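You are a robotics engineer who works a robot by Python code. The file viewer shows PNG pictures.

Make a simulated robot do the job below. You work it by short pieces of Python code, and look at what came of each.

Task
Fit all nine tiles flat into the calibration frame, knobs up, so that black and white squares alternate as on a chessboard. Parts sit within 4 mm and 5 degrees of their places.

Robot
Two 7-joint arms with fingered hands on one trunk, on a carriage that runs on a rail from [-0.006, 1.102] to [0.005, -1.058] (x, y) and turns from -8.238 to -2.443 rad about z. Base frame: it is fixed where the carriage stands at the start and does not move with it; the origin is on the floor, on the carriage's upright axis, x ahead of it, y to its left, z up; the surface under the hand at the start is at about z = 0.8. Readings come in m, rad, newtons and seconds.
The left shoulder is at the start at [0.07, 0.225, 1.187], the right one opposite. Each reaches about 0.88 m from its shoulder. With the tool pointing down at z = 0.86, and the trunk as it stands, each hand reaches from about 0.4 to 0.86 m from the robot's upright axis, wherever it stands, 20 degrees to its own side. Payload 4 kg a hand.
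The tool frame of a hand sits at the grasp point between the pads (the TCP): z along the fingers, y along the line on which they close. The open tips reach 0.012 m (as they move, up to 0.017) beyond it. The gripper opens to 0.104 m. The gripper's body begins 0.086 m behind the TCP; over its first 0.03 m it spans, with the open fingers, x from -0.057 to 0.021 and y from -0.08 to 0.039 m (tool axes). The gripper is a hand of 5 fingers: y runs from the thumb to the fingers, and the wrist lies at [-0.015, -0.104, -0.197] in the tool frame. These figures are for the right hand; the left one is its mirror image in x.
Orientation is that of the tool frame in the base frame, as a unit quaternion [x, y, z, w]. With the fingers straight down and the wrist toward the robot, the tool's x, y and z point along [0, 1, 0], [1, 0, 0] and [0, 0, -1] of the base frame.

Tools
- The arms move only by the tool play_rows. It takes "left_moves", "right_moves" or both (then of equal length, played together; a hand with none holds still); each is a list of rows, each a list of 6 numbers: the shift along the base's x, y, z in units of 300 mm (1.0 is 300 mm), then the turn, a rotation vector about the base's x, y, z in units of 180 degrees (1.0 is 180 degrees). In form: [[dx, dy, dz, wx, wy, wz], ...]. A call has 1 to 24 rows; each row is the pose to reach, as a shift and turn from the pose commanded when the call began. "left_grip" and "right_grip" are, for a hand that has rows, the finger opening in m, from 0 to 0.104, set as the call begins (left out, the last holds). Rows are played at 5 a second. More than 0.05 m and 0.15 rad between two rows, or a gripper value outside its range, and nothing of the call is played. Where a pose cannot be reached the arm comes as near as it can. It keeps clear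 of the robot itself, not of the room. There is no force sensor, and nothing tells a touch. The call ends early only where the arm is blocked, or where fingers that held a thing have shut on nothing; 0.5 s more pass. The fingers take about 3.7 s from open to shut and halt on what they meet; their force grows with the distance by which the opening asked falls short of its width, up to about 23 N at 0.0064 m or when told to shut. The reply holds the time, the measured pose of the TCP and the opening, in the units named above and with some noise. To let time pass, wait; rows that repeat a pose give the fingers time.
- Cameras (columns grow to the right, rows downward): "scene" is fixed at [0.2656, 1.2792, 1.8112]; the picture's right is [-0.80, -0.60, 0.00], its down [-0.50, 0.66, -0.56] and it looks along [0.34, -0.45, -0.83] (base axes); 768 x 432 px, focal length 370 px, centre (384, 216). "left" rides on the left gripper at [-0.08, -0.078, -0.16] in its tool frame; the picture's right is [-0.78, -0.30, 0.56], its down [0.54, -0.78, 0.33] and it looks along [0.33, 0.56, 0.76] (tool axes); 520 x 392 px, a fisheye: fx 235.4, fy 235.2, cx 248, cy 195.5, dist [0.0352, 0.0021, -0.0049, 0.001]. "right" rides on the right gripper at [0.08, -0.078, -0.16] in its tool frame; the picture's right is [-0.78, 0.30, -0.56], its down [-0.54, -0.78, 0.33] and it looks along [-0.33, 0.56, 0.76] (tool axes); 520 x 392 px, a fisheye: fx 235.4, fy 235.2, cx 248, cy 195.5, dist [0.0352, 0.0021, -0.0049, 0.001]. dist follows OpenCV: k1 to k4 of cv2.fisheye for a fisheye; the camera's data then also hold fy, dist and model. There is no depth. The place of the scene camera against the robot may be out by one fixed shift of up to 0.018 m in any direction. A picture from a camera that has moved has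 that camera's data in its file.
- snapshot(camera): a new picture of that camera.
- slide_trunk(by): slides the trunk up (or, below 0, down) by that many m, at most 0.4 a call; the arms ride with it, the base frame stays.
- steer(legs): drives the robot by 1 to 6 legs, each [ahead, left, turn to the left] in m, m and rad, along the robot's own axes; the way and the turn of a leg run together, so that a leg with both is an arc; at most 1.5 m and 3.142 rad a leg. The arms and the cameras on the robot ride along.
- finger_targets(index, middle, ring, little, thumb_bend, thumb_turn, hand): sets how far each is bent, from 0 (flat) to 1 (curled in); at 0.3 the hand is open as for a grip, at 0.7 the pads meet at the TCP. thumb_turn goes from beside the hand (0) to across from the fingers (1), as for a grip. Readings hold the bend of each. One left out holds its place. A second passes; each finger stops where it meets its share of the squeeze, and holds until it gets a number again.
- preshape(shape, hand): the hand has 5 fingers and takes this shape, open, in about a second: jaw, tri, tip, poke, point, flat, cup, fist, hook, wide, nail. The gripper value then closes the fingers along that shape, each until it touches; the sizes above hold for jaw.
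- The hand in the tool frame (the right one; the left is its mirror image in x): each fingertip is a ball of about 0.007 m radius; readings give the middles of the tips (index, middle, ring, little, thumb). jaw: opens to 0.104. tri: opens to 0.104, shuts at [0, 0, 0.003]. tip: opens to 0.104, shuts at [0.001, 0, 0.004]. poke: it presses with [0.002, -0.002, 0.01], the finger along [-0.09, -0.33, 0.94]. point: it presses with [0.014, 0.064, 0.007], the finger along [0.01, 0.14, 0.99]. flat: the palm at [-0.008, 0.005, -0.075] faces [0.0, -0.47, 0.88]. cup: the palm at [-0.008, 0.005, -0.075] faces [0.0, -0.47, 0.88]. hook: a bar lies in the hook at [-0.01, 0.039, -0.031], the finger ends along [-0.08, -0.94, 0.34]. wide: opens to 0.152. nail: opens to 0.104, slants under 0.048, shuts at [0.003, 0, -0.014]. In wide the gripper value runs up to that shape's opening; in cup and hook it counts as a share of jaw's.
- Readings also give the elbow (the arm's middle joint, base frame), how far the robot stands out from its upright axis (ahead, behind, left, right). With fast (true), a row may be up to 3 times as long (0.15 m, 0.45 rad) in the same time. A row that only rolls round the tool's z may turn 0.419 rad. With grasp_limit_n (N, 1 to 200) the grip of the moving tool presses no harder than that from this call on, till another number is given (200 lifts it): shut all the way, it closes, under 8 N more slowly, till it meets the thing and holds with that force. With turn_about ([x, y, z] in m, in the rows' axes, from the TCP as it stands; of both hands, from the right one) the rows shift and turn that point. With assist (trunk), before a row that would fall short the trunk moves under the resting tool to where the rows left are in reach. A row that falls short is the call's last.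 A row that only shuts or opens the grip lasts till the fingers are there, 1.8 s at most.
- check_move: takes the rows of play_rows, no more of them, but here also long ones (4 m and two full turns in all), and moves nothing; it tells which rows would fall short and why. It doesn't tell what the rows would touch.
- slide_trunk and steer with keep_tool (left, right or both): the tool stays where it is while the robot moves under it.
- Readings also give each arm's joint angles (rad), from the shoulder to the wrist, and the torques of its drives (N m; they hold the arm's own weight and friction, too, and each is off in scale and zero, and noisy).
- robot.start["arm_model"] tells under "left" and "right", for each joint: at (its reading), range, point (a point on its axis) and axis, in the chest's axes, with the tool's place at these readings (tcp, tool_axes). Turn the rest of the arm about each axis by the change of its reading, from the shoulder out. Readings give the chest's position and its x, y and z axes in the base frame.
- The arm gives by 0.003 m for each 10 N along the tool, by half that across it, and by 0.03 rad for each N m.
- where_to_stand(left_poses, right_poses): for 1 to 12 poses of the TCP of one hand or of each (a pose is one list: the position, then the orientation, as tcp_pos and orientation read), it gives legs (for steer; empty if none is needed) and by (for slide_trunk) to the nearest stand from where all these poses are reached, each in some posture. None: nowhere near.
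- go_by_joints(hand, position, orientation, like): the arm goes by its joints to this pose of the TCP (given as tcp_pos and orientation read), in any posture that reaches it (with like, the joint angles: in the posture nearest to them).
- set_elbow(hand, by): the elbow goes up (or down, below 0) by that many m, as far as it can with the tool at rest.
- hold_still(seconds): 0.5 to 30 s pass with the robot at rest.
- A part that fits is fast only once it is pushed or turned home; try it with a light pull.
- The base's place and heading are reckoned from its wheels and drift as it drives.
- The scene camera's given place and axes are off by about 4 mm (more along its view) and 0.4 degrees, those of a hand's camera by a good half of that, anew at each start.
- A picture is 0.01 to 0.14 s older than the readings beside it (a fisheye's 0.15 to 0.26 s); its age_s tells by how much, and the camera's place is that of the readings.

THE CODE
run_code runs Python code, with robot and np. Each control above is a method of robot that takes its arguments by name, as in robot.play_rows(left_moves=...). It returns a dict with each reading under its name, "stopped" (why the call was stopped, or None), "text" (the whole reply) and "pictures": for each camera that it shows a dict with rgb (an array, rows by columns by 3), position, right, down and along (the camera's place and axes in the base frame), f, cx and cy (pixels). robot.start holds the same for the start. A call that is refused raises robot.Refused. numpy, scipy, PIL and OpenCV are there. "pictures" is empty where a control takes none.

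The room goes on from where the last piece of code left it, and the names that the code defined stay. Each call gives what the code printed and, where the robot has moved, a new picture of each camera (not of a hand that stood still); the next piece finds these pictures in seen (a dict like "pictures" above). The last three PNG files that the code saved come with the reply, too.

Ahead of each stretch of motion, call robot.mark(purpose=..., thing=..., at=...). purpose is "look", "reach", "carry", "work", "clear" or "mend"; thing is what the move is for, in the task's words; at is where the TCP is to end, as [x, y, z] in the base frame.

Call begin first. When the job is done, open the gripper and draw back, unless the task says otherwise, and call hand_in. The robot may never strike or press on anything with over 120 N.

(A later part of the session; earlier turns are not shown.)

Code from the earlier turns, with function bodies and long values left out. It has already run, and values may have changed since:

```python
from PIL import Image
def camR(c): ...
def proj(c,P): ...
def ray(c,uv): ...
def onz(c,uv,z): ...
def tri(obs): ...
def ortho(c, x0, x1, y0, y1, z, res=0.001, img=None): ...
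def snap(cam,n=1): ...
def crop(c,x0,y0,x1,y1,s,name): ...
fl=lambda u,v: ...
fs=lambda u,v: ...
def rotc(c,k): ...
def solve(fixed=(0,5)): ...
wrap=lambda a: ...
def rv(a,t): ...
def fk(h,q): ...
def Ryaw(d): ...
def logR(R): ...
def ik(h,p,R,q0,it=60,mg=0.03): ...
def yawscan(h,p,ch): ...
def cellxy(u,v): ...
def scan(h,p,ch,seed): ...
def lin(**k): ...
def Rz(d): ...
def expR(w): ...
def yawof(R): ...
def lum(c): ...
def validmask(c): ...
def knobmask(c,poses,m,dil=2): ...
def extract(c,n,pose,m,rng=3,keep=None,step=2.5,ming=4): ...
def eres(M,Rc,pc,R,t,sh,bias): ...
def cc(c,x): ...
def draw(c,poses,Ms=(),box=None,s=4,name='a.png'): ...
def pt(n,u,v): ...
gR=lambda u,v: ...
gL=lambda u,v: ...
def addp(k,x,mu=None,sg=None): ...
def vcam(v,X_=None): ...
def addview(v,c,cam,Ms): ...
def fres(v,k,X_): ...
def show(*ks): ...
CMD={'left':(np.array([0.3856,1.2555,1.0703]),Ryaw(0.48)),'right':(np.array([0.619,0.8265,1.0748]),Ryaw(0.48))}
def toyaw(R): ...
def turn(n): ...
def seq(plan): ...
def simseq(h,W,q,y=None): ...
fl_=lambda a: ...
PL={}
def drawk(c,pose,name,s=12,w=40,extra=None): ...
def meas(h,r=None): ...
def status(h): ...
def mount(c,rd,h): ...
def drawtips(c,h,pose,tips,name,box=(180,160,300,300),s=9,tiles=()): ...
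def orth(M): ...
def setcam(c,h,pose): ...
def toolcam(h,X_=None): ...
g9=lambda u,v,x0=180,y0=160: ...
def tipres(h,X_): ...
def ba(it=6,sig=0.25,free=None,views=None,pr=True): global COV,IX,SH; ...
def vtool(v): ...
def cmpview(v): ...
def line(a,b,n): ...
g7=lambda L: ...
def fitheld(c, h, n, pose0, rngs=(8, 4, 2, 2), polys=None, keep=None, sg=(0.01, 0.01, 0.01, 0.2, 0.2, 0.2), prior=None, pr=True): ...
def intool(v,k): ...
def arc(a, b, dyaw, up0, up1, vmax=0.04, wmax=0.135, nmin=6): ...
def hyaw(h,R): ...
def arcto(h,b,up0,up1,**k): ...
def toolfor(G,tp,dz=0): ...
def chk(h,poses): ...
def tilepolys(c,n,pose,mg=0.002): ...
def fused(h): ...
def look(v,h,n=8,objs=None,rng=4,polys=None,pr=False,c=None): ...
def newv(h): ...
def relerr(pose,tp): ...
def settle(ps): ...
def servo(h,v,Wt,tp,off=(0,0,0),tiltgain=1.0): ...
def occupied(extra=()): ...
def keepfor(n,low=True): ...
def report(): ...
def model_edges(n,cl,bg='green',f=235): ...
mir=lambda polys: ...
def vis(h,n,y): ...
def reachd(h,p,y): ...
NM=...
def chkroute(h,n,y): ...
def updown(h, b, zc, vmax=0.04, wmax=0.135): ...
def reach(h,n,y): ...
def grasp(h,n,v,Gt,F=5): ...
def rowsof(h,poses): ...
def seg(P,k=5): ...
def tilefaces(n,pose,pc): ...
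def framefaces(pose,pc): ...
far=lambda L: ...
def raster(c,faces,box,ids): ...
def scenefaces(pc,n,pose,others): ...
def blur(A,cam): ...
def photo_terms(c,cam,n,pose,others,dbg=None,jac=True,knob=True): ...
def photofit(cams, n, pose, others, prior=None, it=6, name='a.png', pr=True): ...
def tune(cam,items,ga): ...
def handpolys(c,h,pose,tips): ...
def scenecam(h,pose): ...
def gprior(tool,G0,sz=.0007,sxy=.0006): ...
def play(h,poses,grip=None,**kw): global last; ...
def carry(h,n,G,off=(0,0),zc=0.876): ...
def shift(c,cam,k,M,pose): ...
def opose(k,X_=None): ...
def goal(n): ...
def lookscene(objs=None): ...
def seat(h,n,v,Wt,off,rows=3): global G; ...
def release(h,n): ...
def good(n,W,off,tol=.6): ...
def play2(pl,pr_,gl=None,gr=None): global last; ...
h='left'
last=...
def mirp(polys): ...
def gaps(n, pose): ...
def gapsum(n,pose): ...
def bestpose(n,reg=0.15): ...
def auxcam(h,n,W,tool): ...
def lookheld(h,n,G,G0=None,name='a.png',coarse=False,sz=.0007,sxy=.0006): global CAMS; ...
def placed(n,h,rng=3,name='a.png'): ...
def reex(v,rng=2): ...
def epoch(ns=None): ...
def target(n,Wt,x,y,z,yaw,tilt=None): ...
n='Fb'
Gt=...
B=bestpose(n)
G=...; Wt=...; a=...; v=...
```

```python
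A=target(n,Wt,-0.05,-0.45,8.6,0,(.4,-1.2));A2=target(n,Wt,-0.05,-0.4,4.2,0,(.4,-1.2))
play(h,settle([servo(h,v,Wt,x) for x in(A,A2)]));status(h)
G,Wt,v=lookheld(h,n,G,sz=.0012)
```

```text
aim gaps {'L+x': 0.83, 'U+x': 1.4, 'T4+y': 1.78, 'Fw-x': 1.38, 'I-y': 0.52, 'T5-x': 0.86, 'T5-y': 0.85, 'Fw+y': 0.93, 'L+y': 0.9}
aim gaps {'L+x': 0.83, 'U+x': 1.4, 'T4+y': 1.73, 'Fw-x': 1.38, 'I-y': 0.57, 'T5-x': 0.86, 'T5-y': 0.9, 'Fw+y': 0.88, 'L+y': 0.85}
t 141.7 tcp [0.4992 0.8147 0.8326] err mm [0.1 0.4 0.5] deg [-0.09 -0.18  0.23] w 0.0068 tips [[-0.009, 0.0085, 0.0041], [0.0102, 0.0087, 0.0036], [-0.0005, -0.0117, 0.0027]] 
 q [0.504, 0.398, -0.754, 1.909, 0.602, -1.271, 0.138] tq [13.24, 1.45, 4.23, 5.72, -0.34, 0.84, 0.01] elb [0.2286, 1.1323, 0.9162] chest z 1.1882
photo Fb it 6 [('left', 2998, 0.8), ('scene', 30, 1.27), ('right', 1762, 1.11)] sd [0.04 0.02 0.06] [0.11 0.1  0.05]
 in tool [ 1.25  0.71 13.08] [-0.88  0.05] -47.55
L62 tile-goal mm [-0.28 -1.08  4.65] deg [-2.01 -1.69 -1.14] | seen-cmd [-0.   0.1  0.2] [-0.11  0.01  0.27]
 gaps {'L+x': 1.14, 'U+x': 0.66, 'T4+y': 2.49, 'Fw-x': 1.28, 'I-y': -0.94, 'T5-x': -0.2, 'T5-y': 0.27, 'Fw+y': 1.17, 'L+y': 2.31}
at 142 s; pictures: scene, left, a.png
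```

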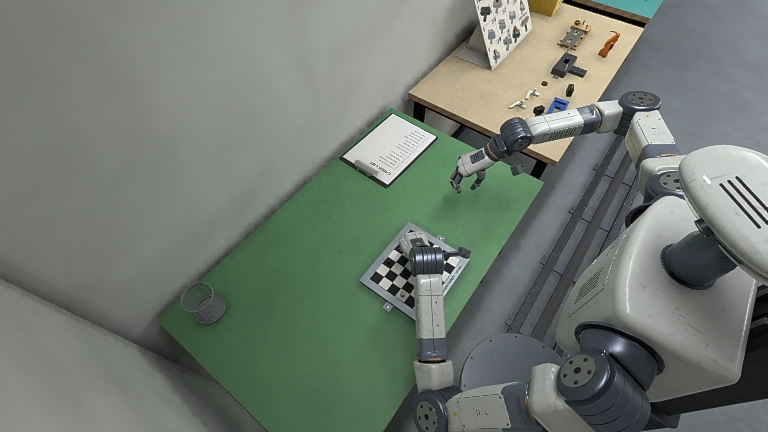

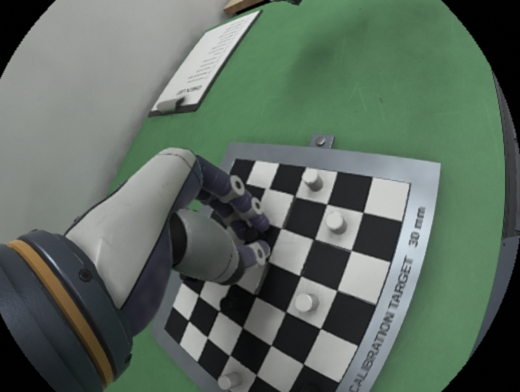

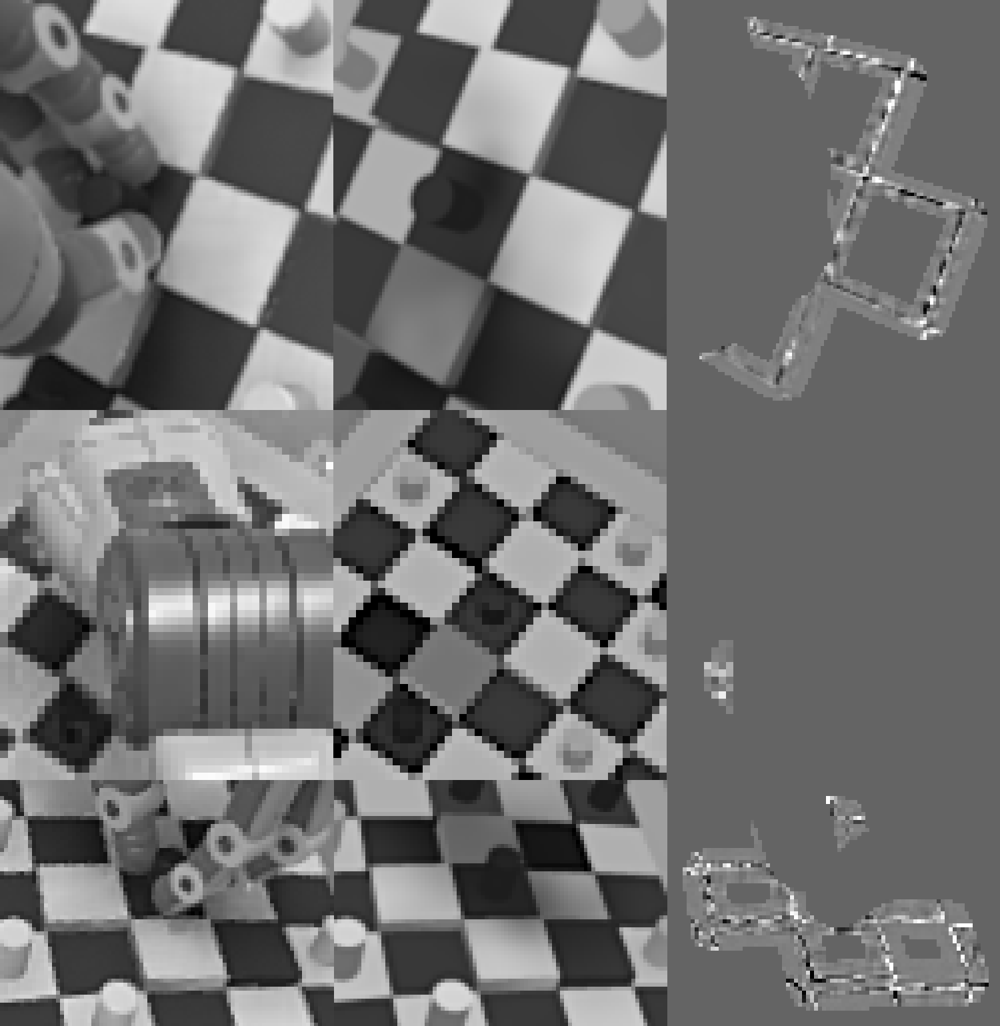

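```python
A=target(n,Wt,0.0,0.05,4.6,0.1);A2=target(n,Wt,0.0,-0.1,3.0,0,(-.8,-.7));A3=target(n,Wt,0.05,-0.15,1.2,0,(0,0))
play(h,settle([servo(h,v,Wt,x) for x in(A,A2,A3)]));status(h)
G,Wt,v=lookheld(h,n,G,sz=.0012)
```

```text
aim gaps {'L+x': 0.66, 'U+x': 1.33, 'T4+y': 1.56, 'Fw-x': 1.45, 'I-y': 0.74, 'T5-x': 1.05, 'T5-y': 1.06, 'Fw+y': 0.77, 'L+y': 0.56}
aim gaps {'L+x': 0.82, 'U+x': 1.38, 'T4+y': 1.58, 'Fw-x': 1.38, 'I-y': 0.74, 'T5-x': 0.87, 'T5-y': 1.08, 'Fw+y': 0.74, 'L+y': 0.67}
aim gaps {'L+x': 0.84, 'U+x': 1.41, 'T4+y': 1.54, 'Fw-x': 1.35, 'I-y': 0.78, 'T5-x': 0.84, 'T5-y': 1.12, 'Fw+y': 0.7, 'L+y': 0.64}
t 142.9 tcp [0.4985 0.8155 0.8284] err mm [-1.3  0.8 -0.3] deg [ 0.14 -0.13 -0.21] w 0.0067 tips [[-0.009, 0.0085, 0.0041], [0.0102, 0.0087, 0.0036], [-0.0005, -0.0117, 0.0027]] 
 q [0.529, 0.377, -0.77, 1.883, 0.59, -1.323, 0.154] tq [14.0, 0.52, 4.51, 5.7, -0.37, 0.81, 0.0] elb [0.2382, 1.1262, 0.9179] chest z 1.1882
photo Fb it 2 [('left', 2821, 0.74), ('scene', 40, 1.4), ('right', 1594, 1.01)] sd [0.05 0.03 0.08] [0.13 0.14 0.06]
 in tool [ 1.22  0.85 13.19] [-0.55 -0.33] -48.02
L63 tile-goal mm [-0.07 -0.05  0.32] deg [-0.17 -0.01 -0.89] | seen-cmd [-0.2  0.2 -0.6] [ 0.23  0.05 -0.14]
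 gaps {'L+x': 1.17, 'U+x': 0.83, 'T4+y': 1.27, 'Fw-x': 1.34, 'I-y': 0.48, 'T5-x': 0.07, 'T5-y': 1.46, 'Fw+y': 0.12, 'L+y': 1.01}
at 143 s; pictures: scene, left, a.png
```

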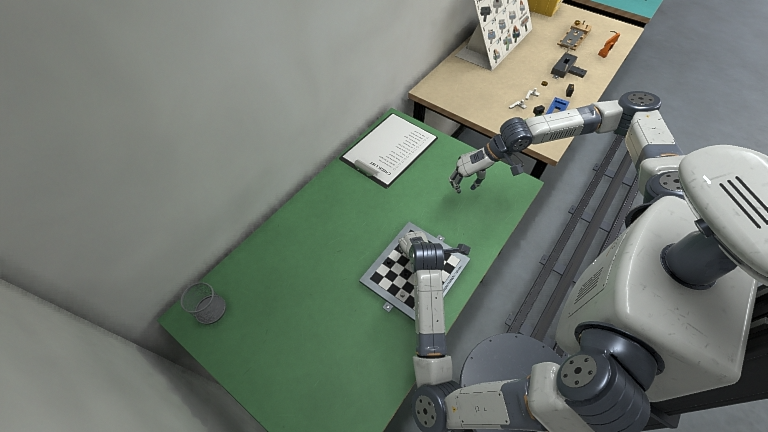

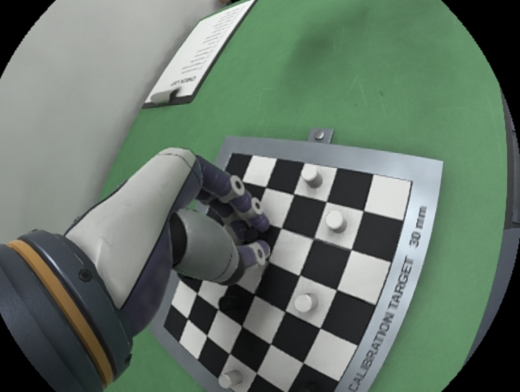

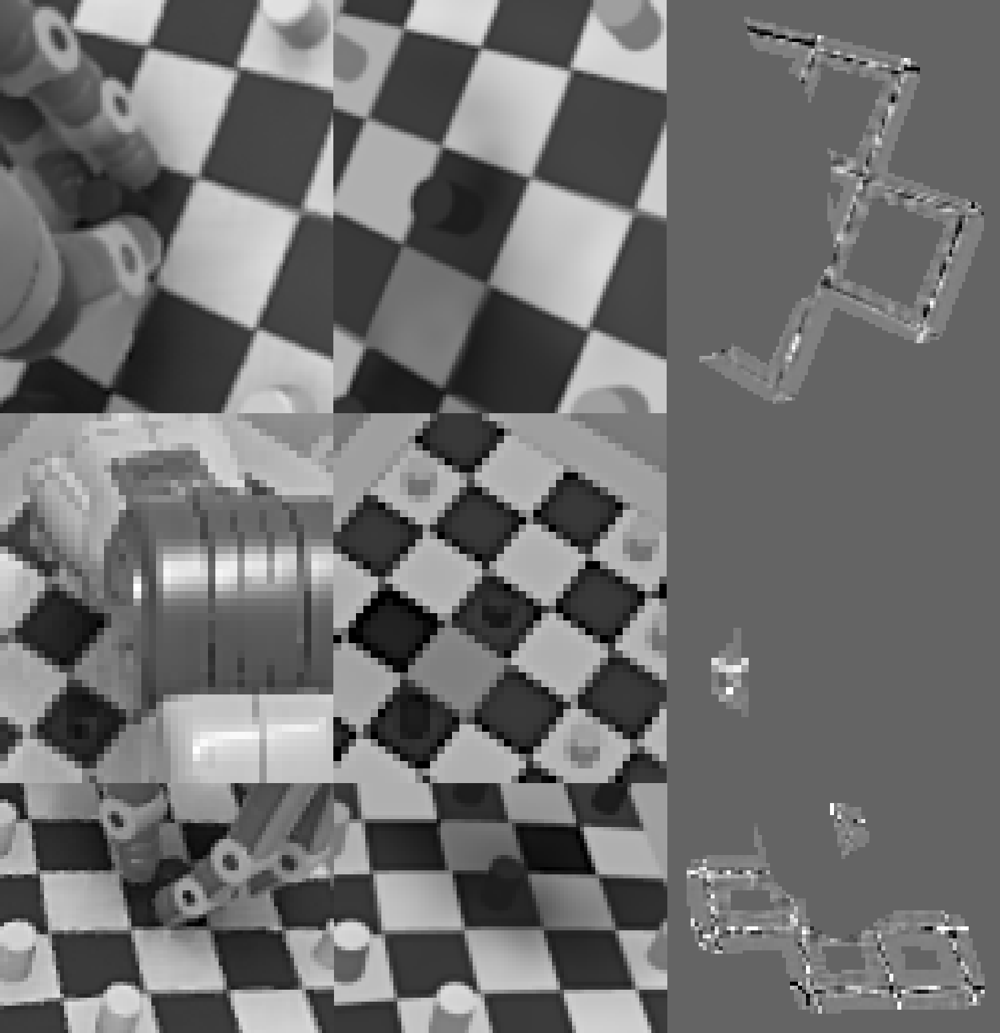

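```python
parkL=(np.array([0.50,1.11,0.95]),Ryaw(-35))
robot.mark(purpose='clear',thing=NM[n],at=fl_(parkL[0]))
play(h,[CMD[h]],grip=0.03);status(h);assert last['left_width']>0.025
ps=settle(updown(h,parkL,0.95));assert chk(h,ps);play(h,ps);status(h)
epoch();g=goal(n);addp('Fb@',[*g[1][:2],np.radians(yawof(g[0]))],sg=[.001,.001,.02]);PL['Fb']='Fb@'
vl=newv('left');cl=look(vl,'left',n=12);vr=newv('right');cr_=look(vr,'right',n=12);vs=lookscene();ba(2)
cams=[(vcam(vl),'left'),(vcam(vr),'right'),(vcam(vs),'scene')]
for m,k in PL.items():
    W=photofit(cams,m,opose(k),[q for q in PL.values() if q!=k],it=6,name=None,pr=False);e=relerr(W,goal(m));print(m,'mm',e[0].round(2),'deg',e[1].round(2))
f=opose('frame')[1]
Image.fromarray(np.hstack([ortho(c,f[0]-.13,f[0]+.13,f[1]-.15,f[1]+.15,f[2],0.0006) for c,_ in cams])).save('a.png')
crop(cams[1][0],45,10,235,165,6,'b.png');
```

```text
t 144.5 tcp [0.4986 0.8154 0.8286] err mm [-1.2  0.7 -0.1] deg [ 0.14 -0.13 -0.21] w 0.0304 tips [[-0.008, 0.0223, 0.003], [0.0087, 0.0227, 0.0035], [0.0005, -0.0228, 0.003]] 
 q [0.529, 0.377, -0.77, 1.883, 0.59, -1.323, 0.154] tq [13.9, 0.97, 4.25, 5.52, -0.37, 0.72, -0.01] elb [0.2382, 1.1262, 0.9179] chest z 1.1882
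17 rows: every row is in reach
t 148.0 tcp [0.5008 1.1108 0.9502] err mm [0.8 0.8 0.2] deg [-0.15 -0.21 -0.08] w 0.0304 tips [[-0.008, 0.0223, 0.003], [0.0087, 0.0227, 0.0035], [0.0005, -0.0228, 0.003]] 
 q [0.37, 0.93, -0.11, 1.963, 1.206, -1.421, -0.171] tq [11.85, 10.59, 5.37, 3.6, -0.19, 0.63, 0.05] elb [0.1524, 1.2861, 1.0041] chest z 1.1881
{'L63': (485, 0.13), 'L64': (277, 0.08), 'R65': (267, 0.1), 'S66': (100, 0.14)}
I mm [ 0.17 -0.27  0.03] deg [ 0.08 -0.16 -0.15]
T5 mm [-0.13 -0.6   0.12] deg [ 0.02 -0.04  0.05]
U mm [ 0.7  -0.11  0.02] deg [-0.18 -0.73 -0.09]
S mm [-0.55  0.07 -0.22] deg [ 0.48 -0.62 -0.03]
Y mm [-0.75 -0.26 -0.17] deg [ 0.24 -0.22 -0.06]
Fw mm [-0.37 -0.08  0.01] deg [ 0.44 -0.27 -0.09]
L mm [ 0.48 -0.42  0.04] deg [ 0.21 -0.1  -0.17]
T4 mm [-0.63  0.41 -0.01] deg [ 0.22 -0.07 -0.03]
Fb mm [ 0.15 -0.12  0.08] deg [ 0.04 -0.17 -1.07]
at 148 s; pictures: scene, left, a.png, b.png
```

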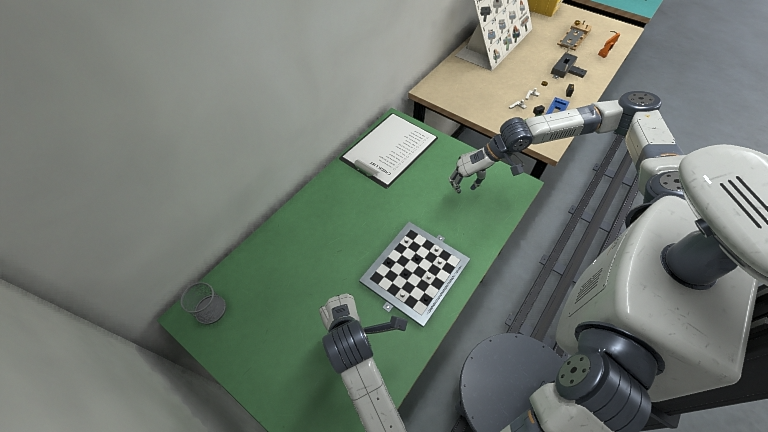

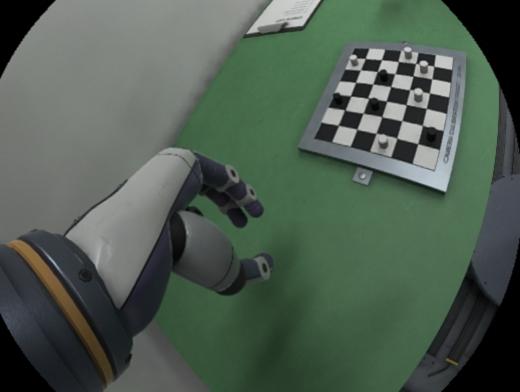

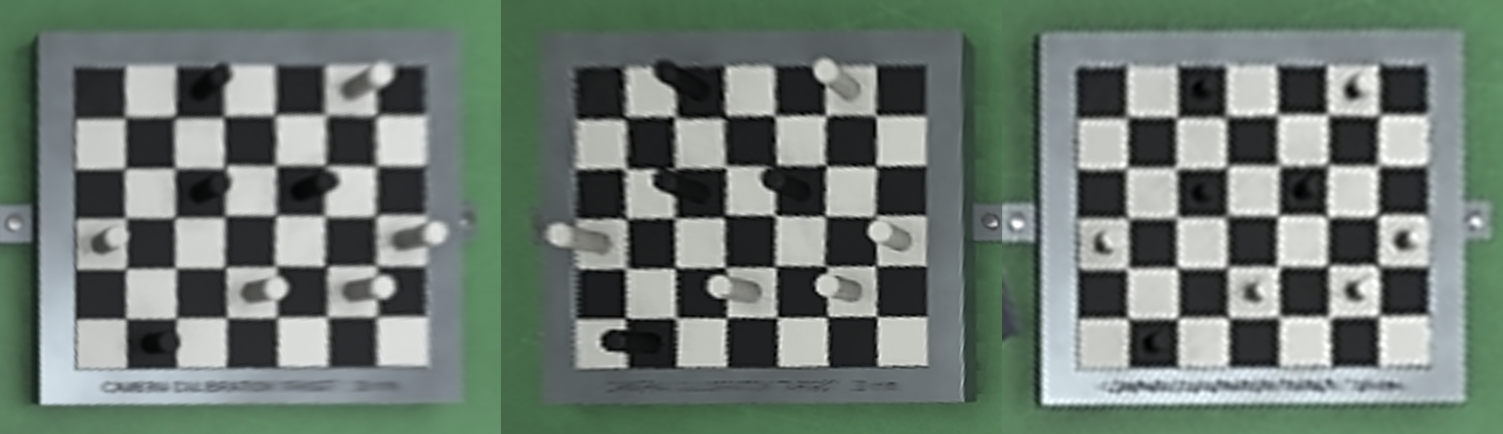

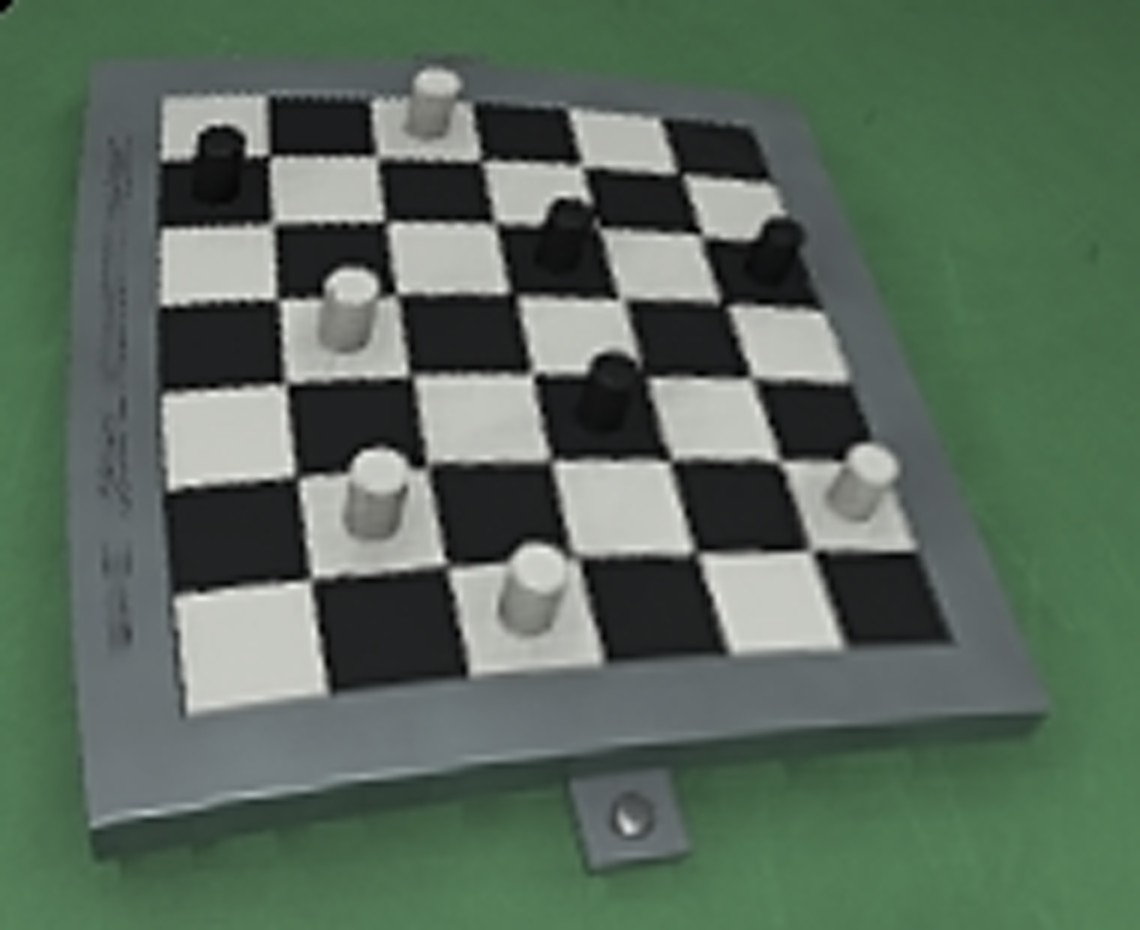

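Request:
hand_in()

```text
Handed in.
```

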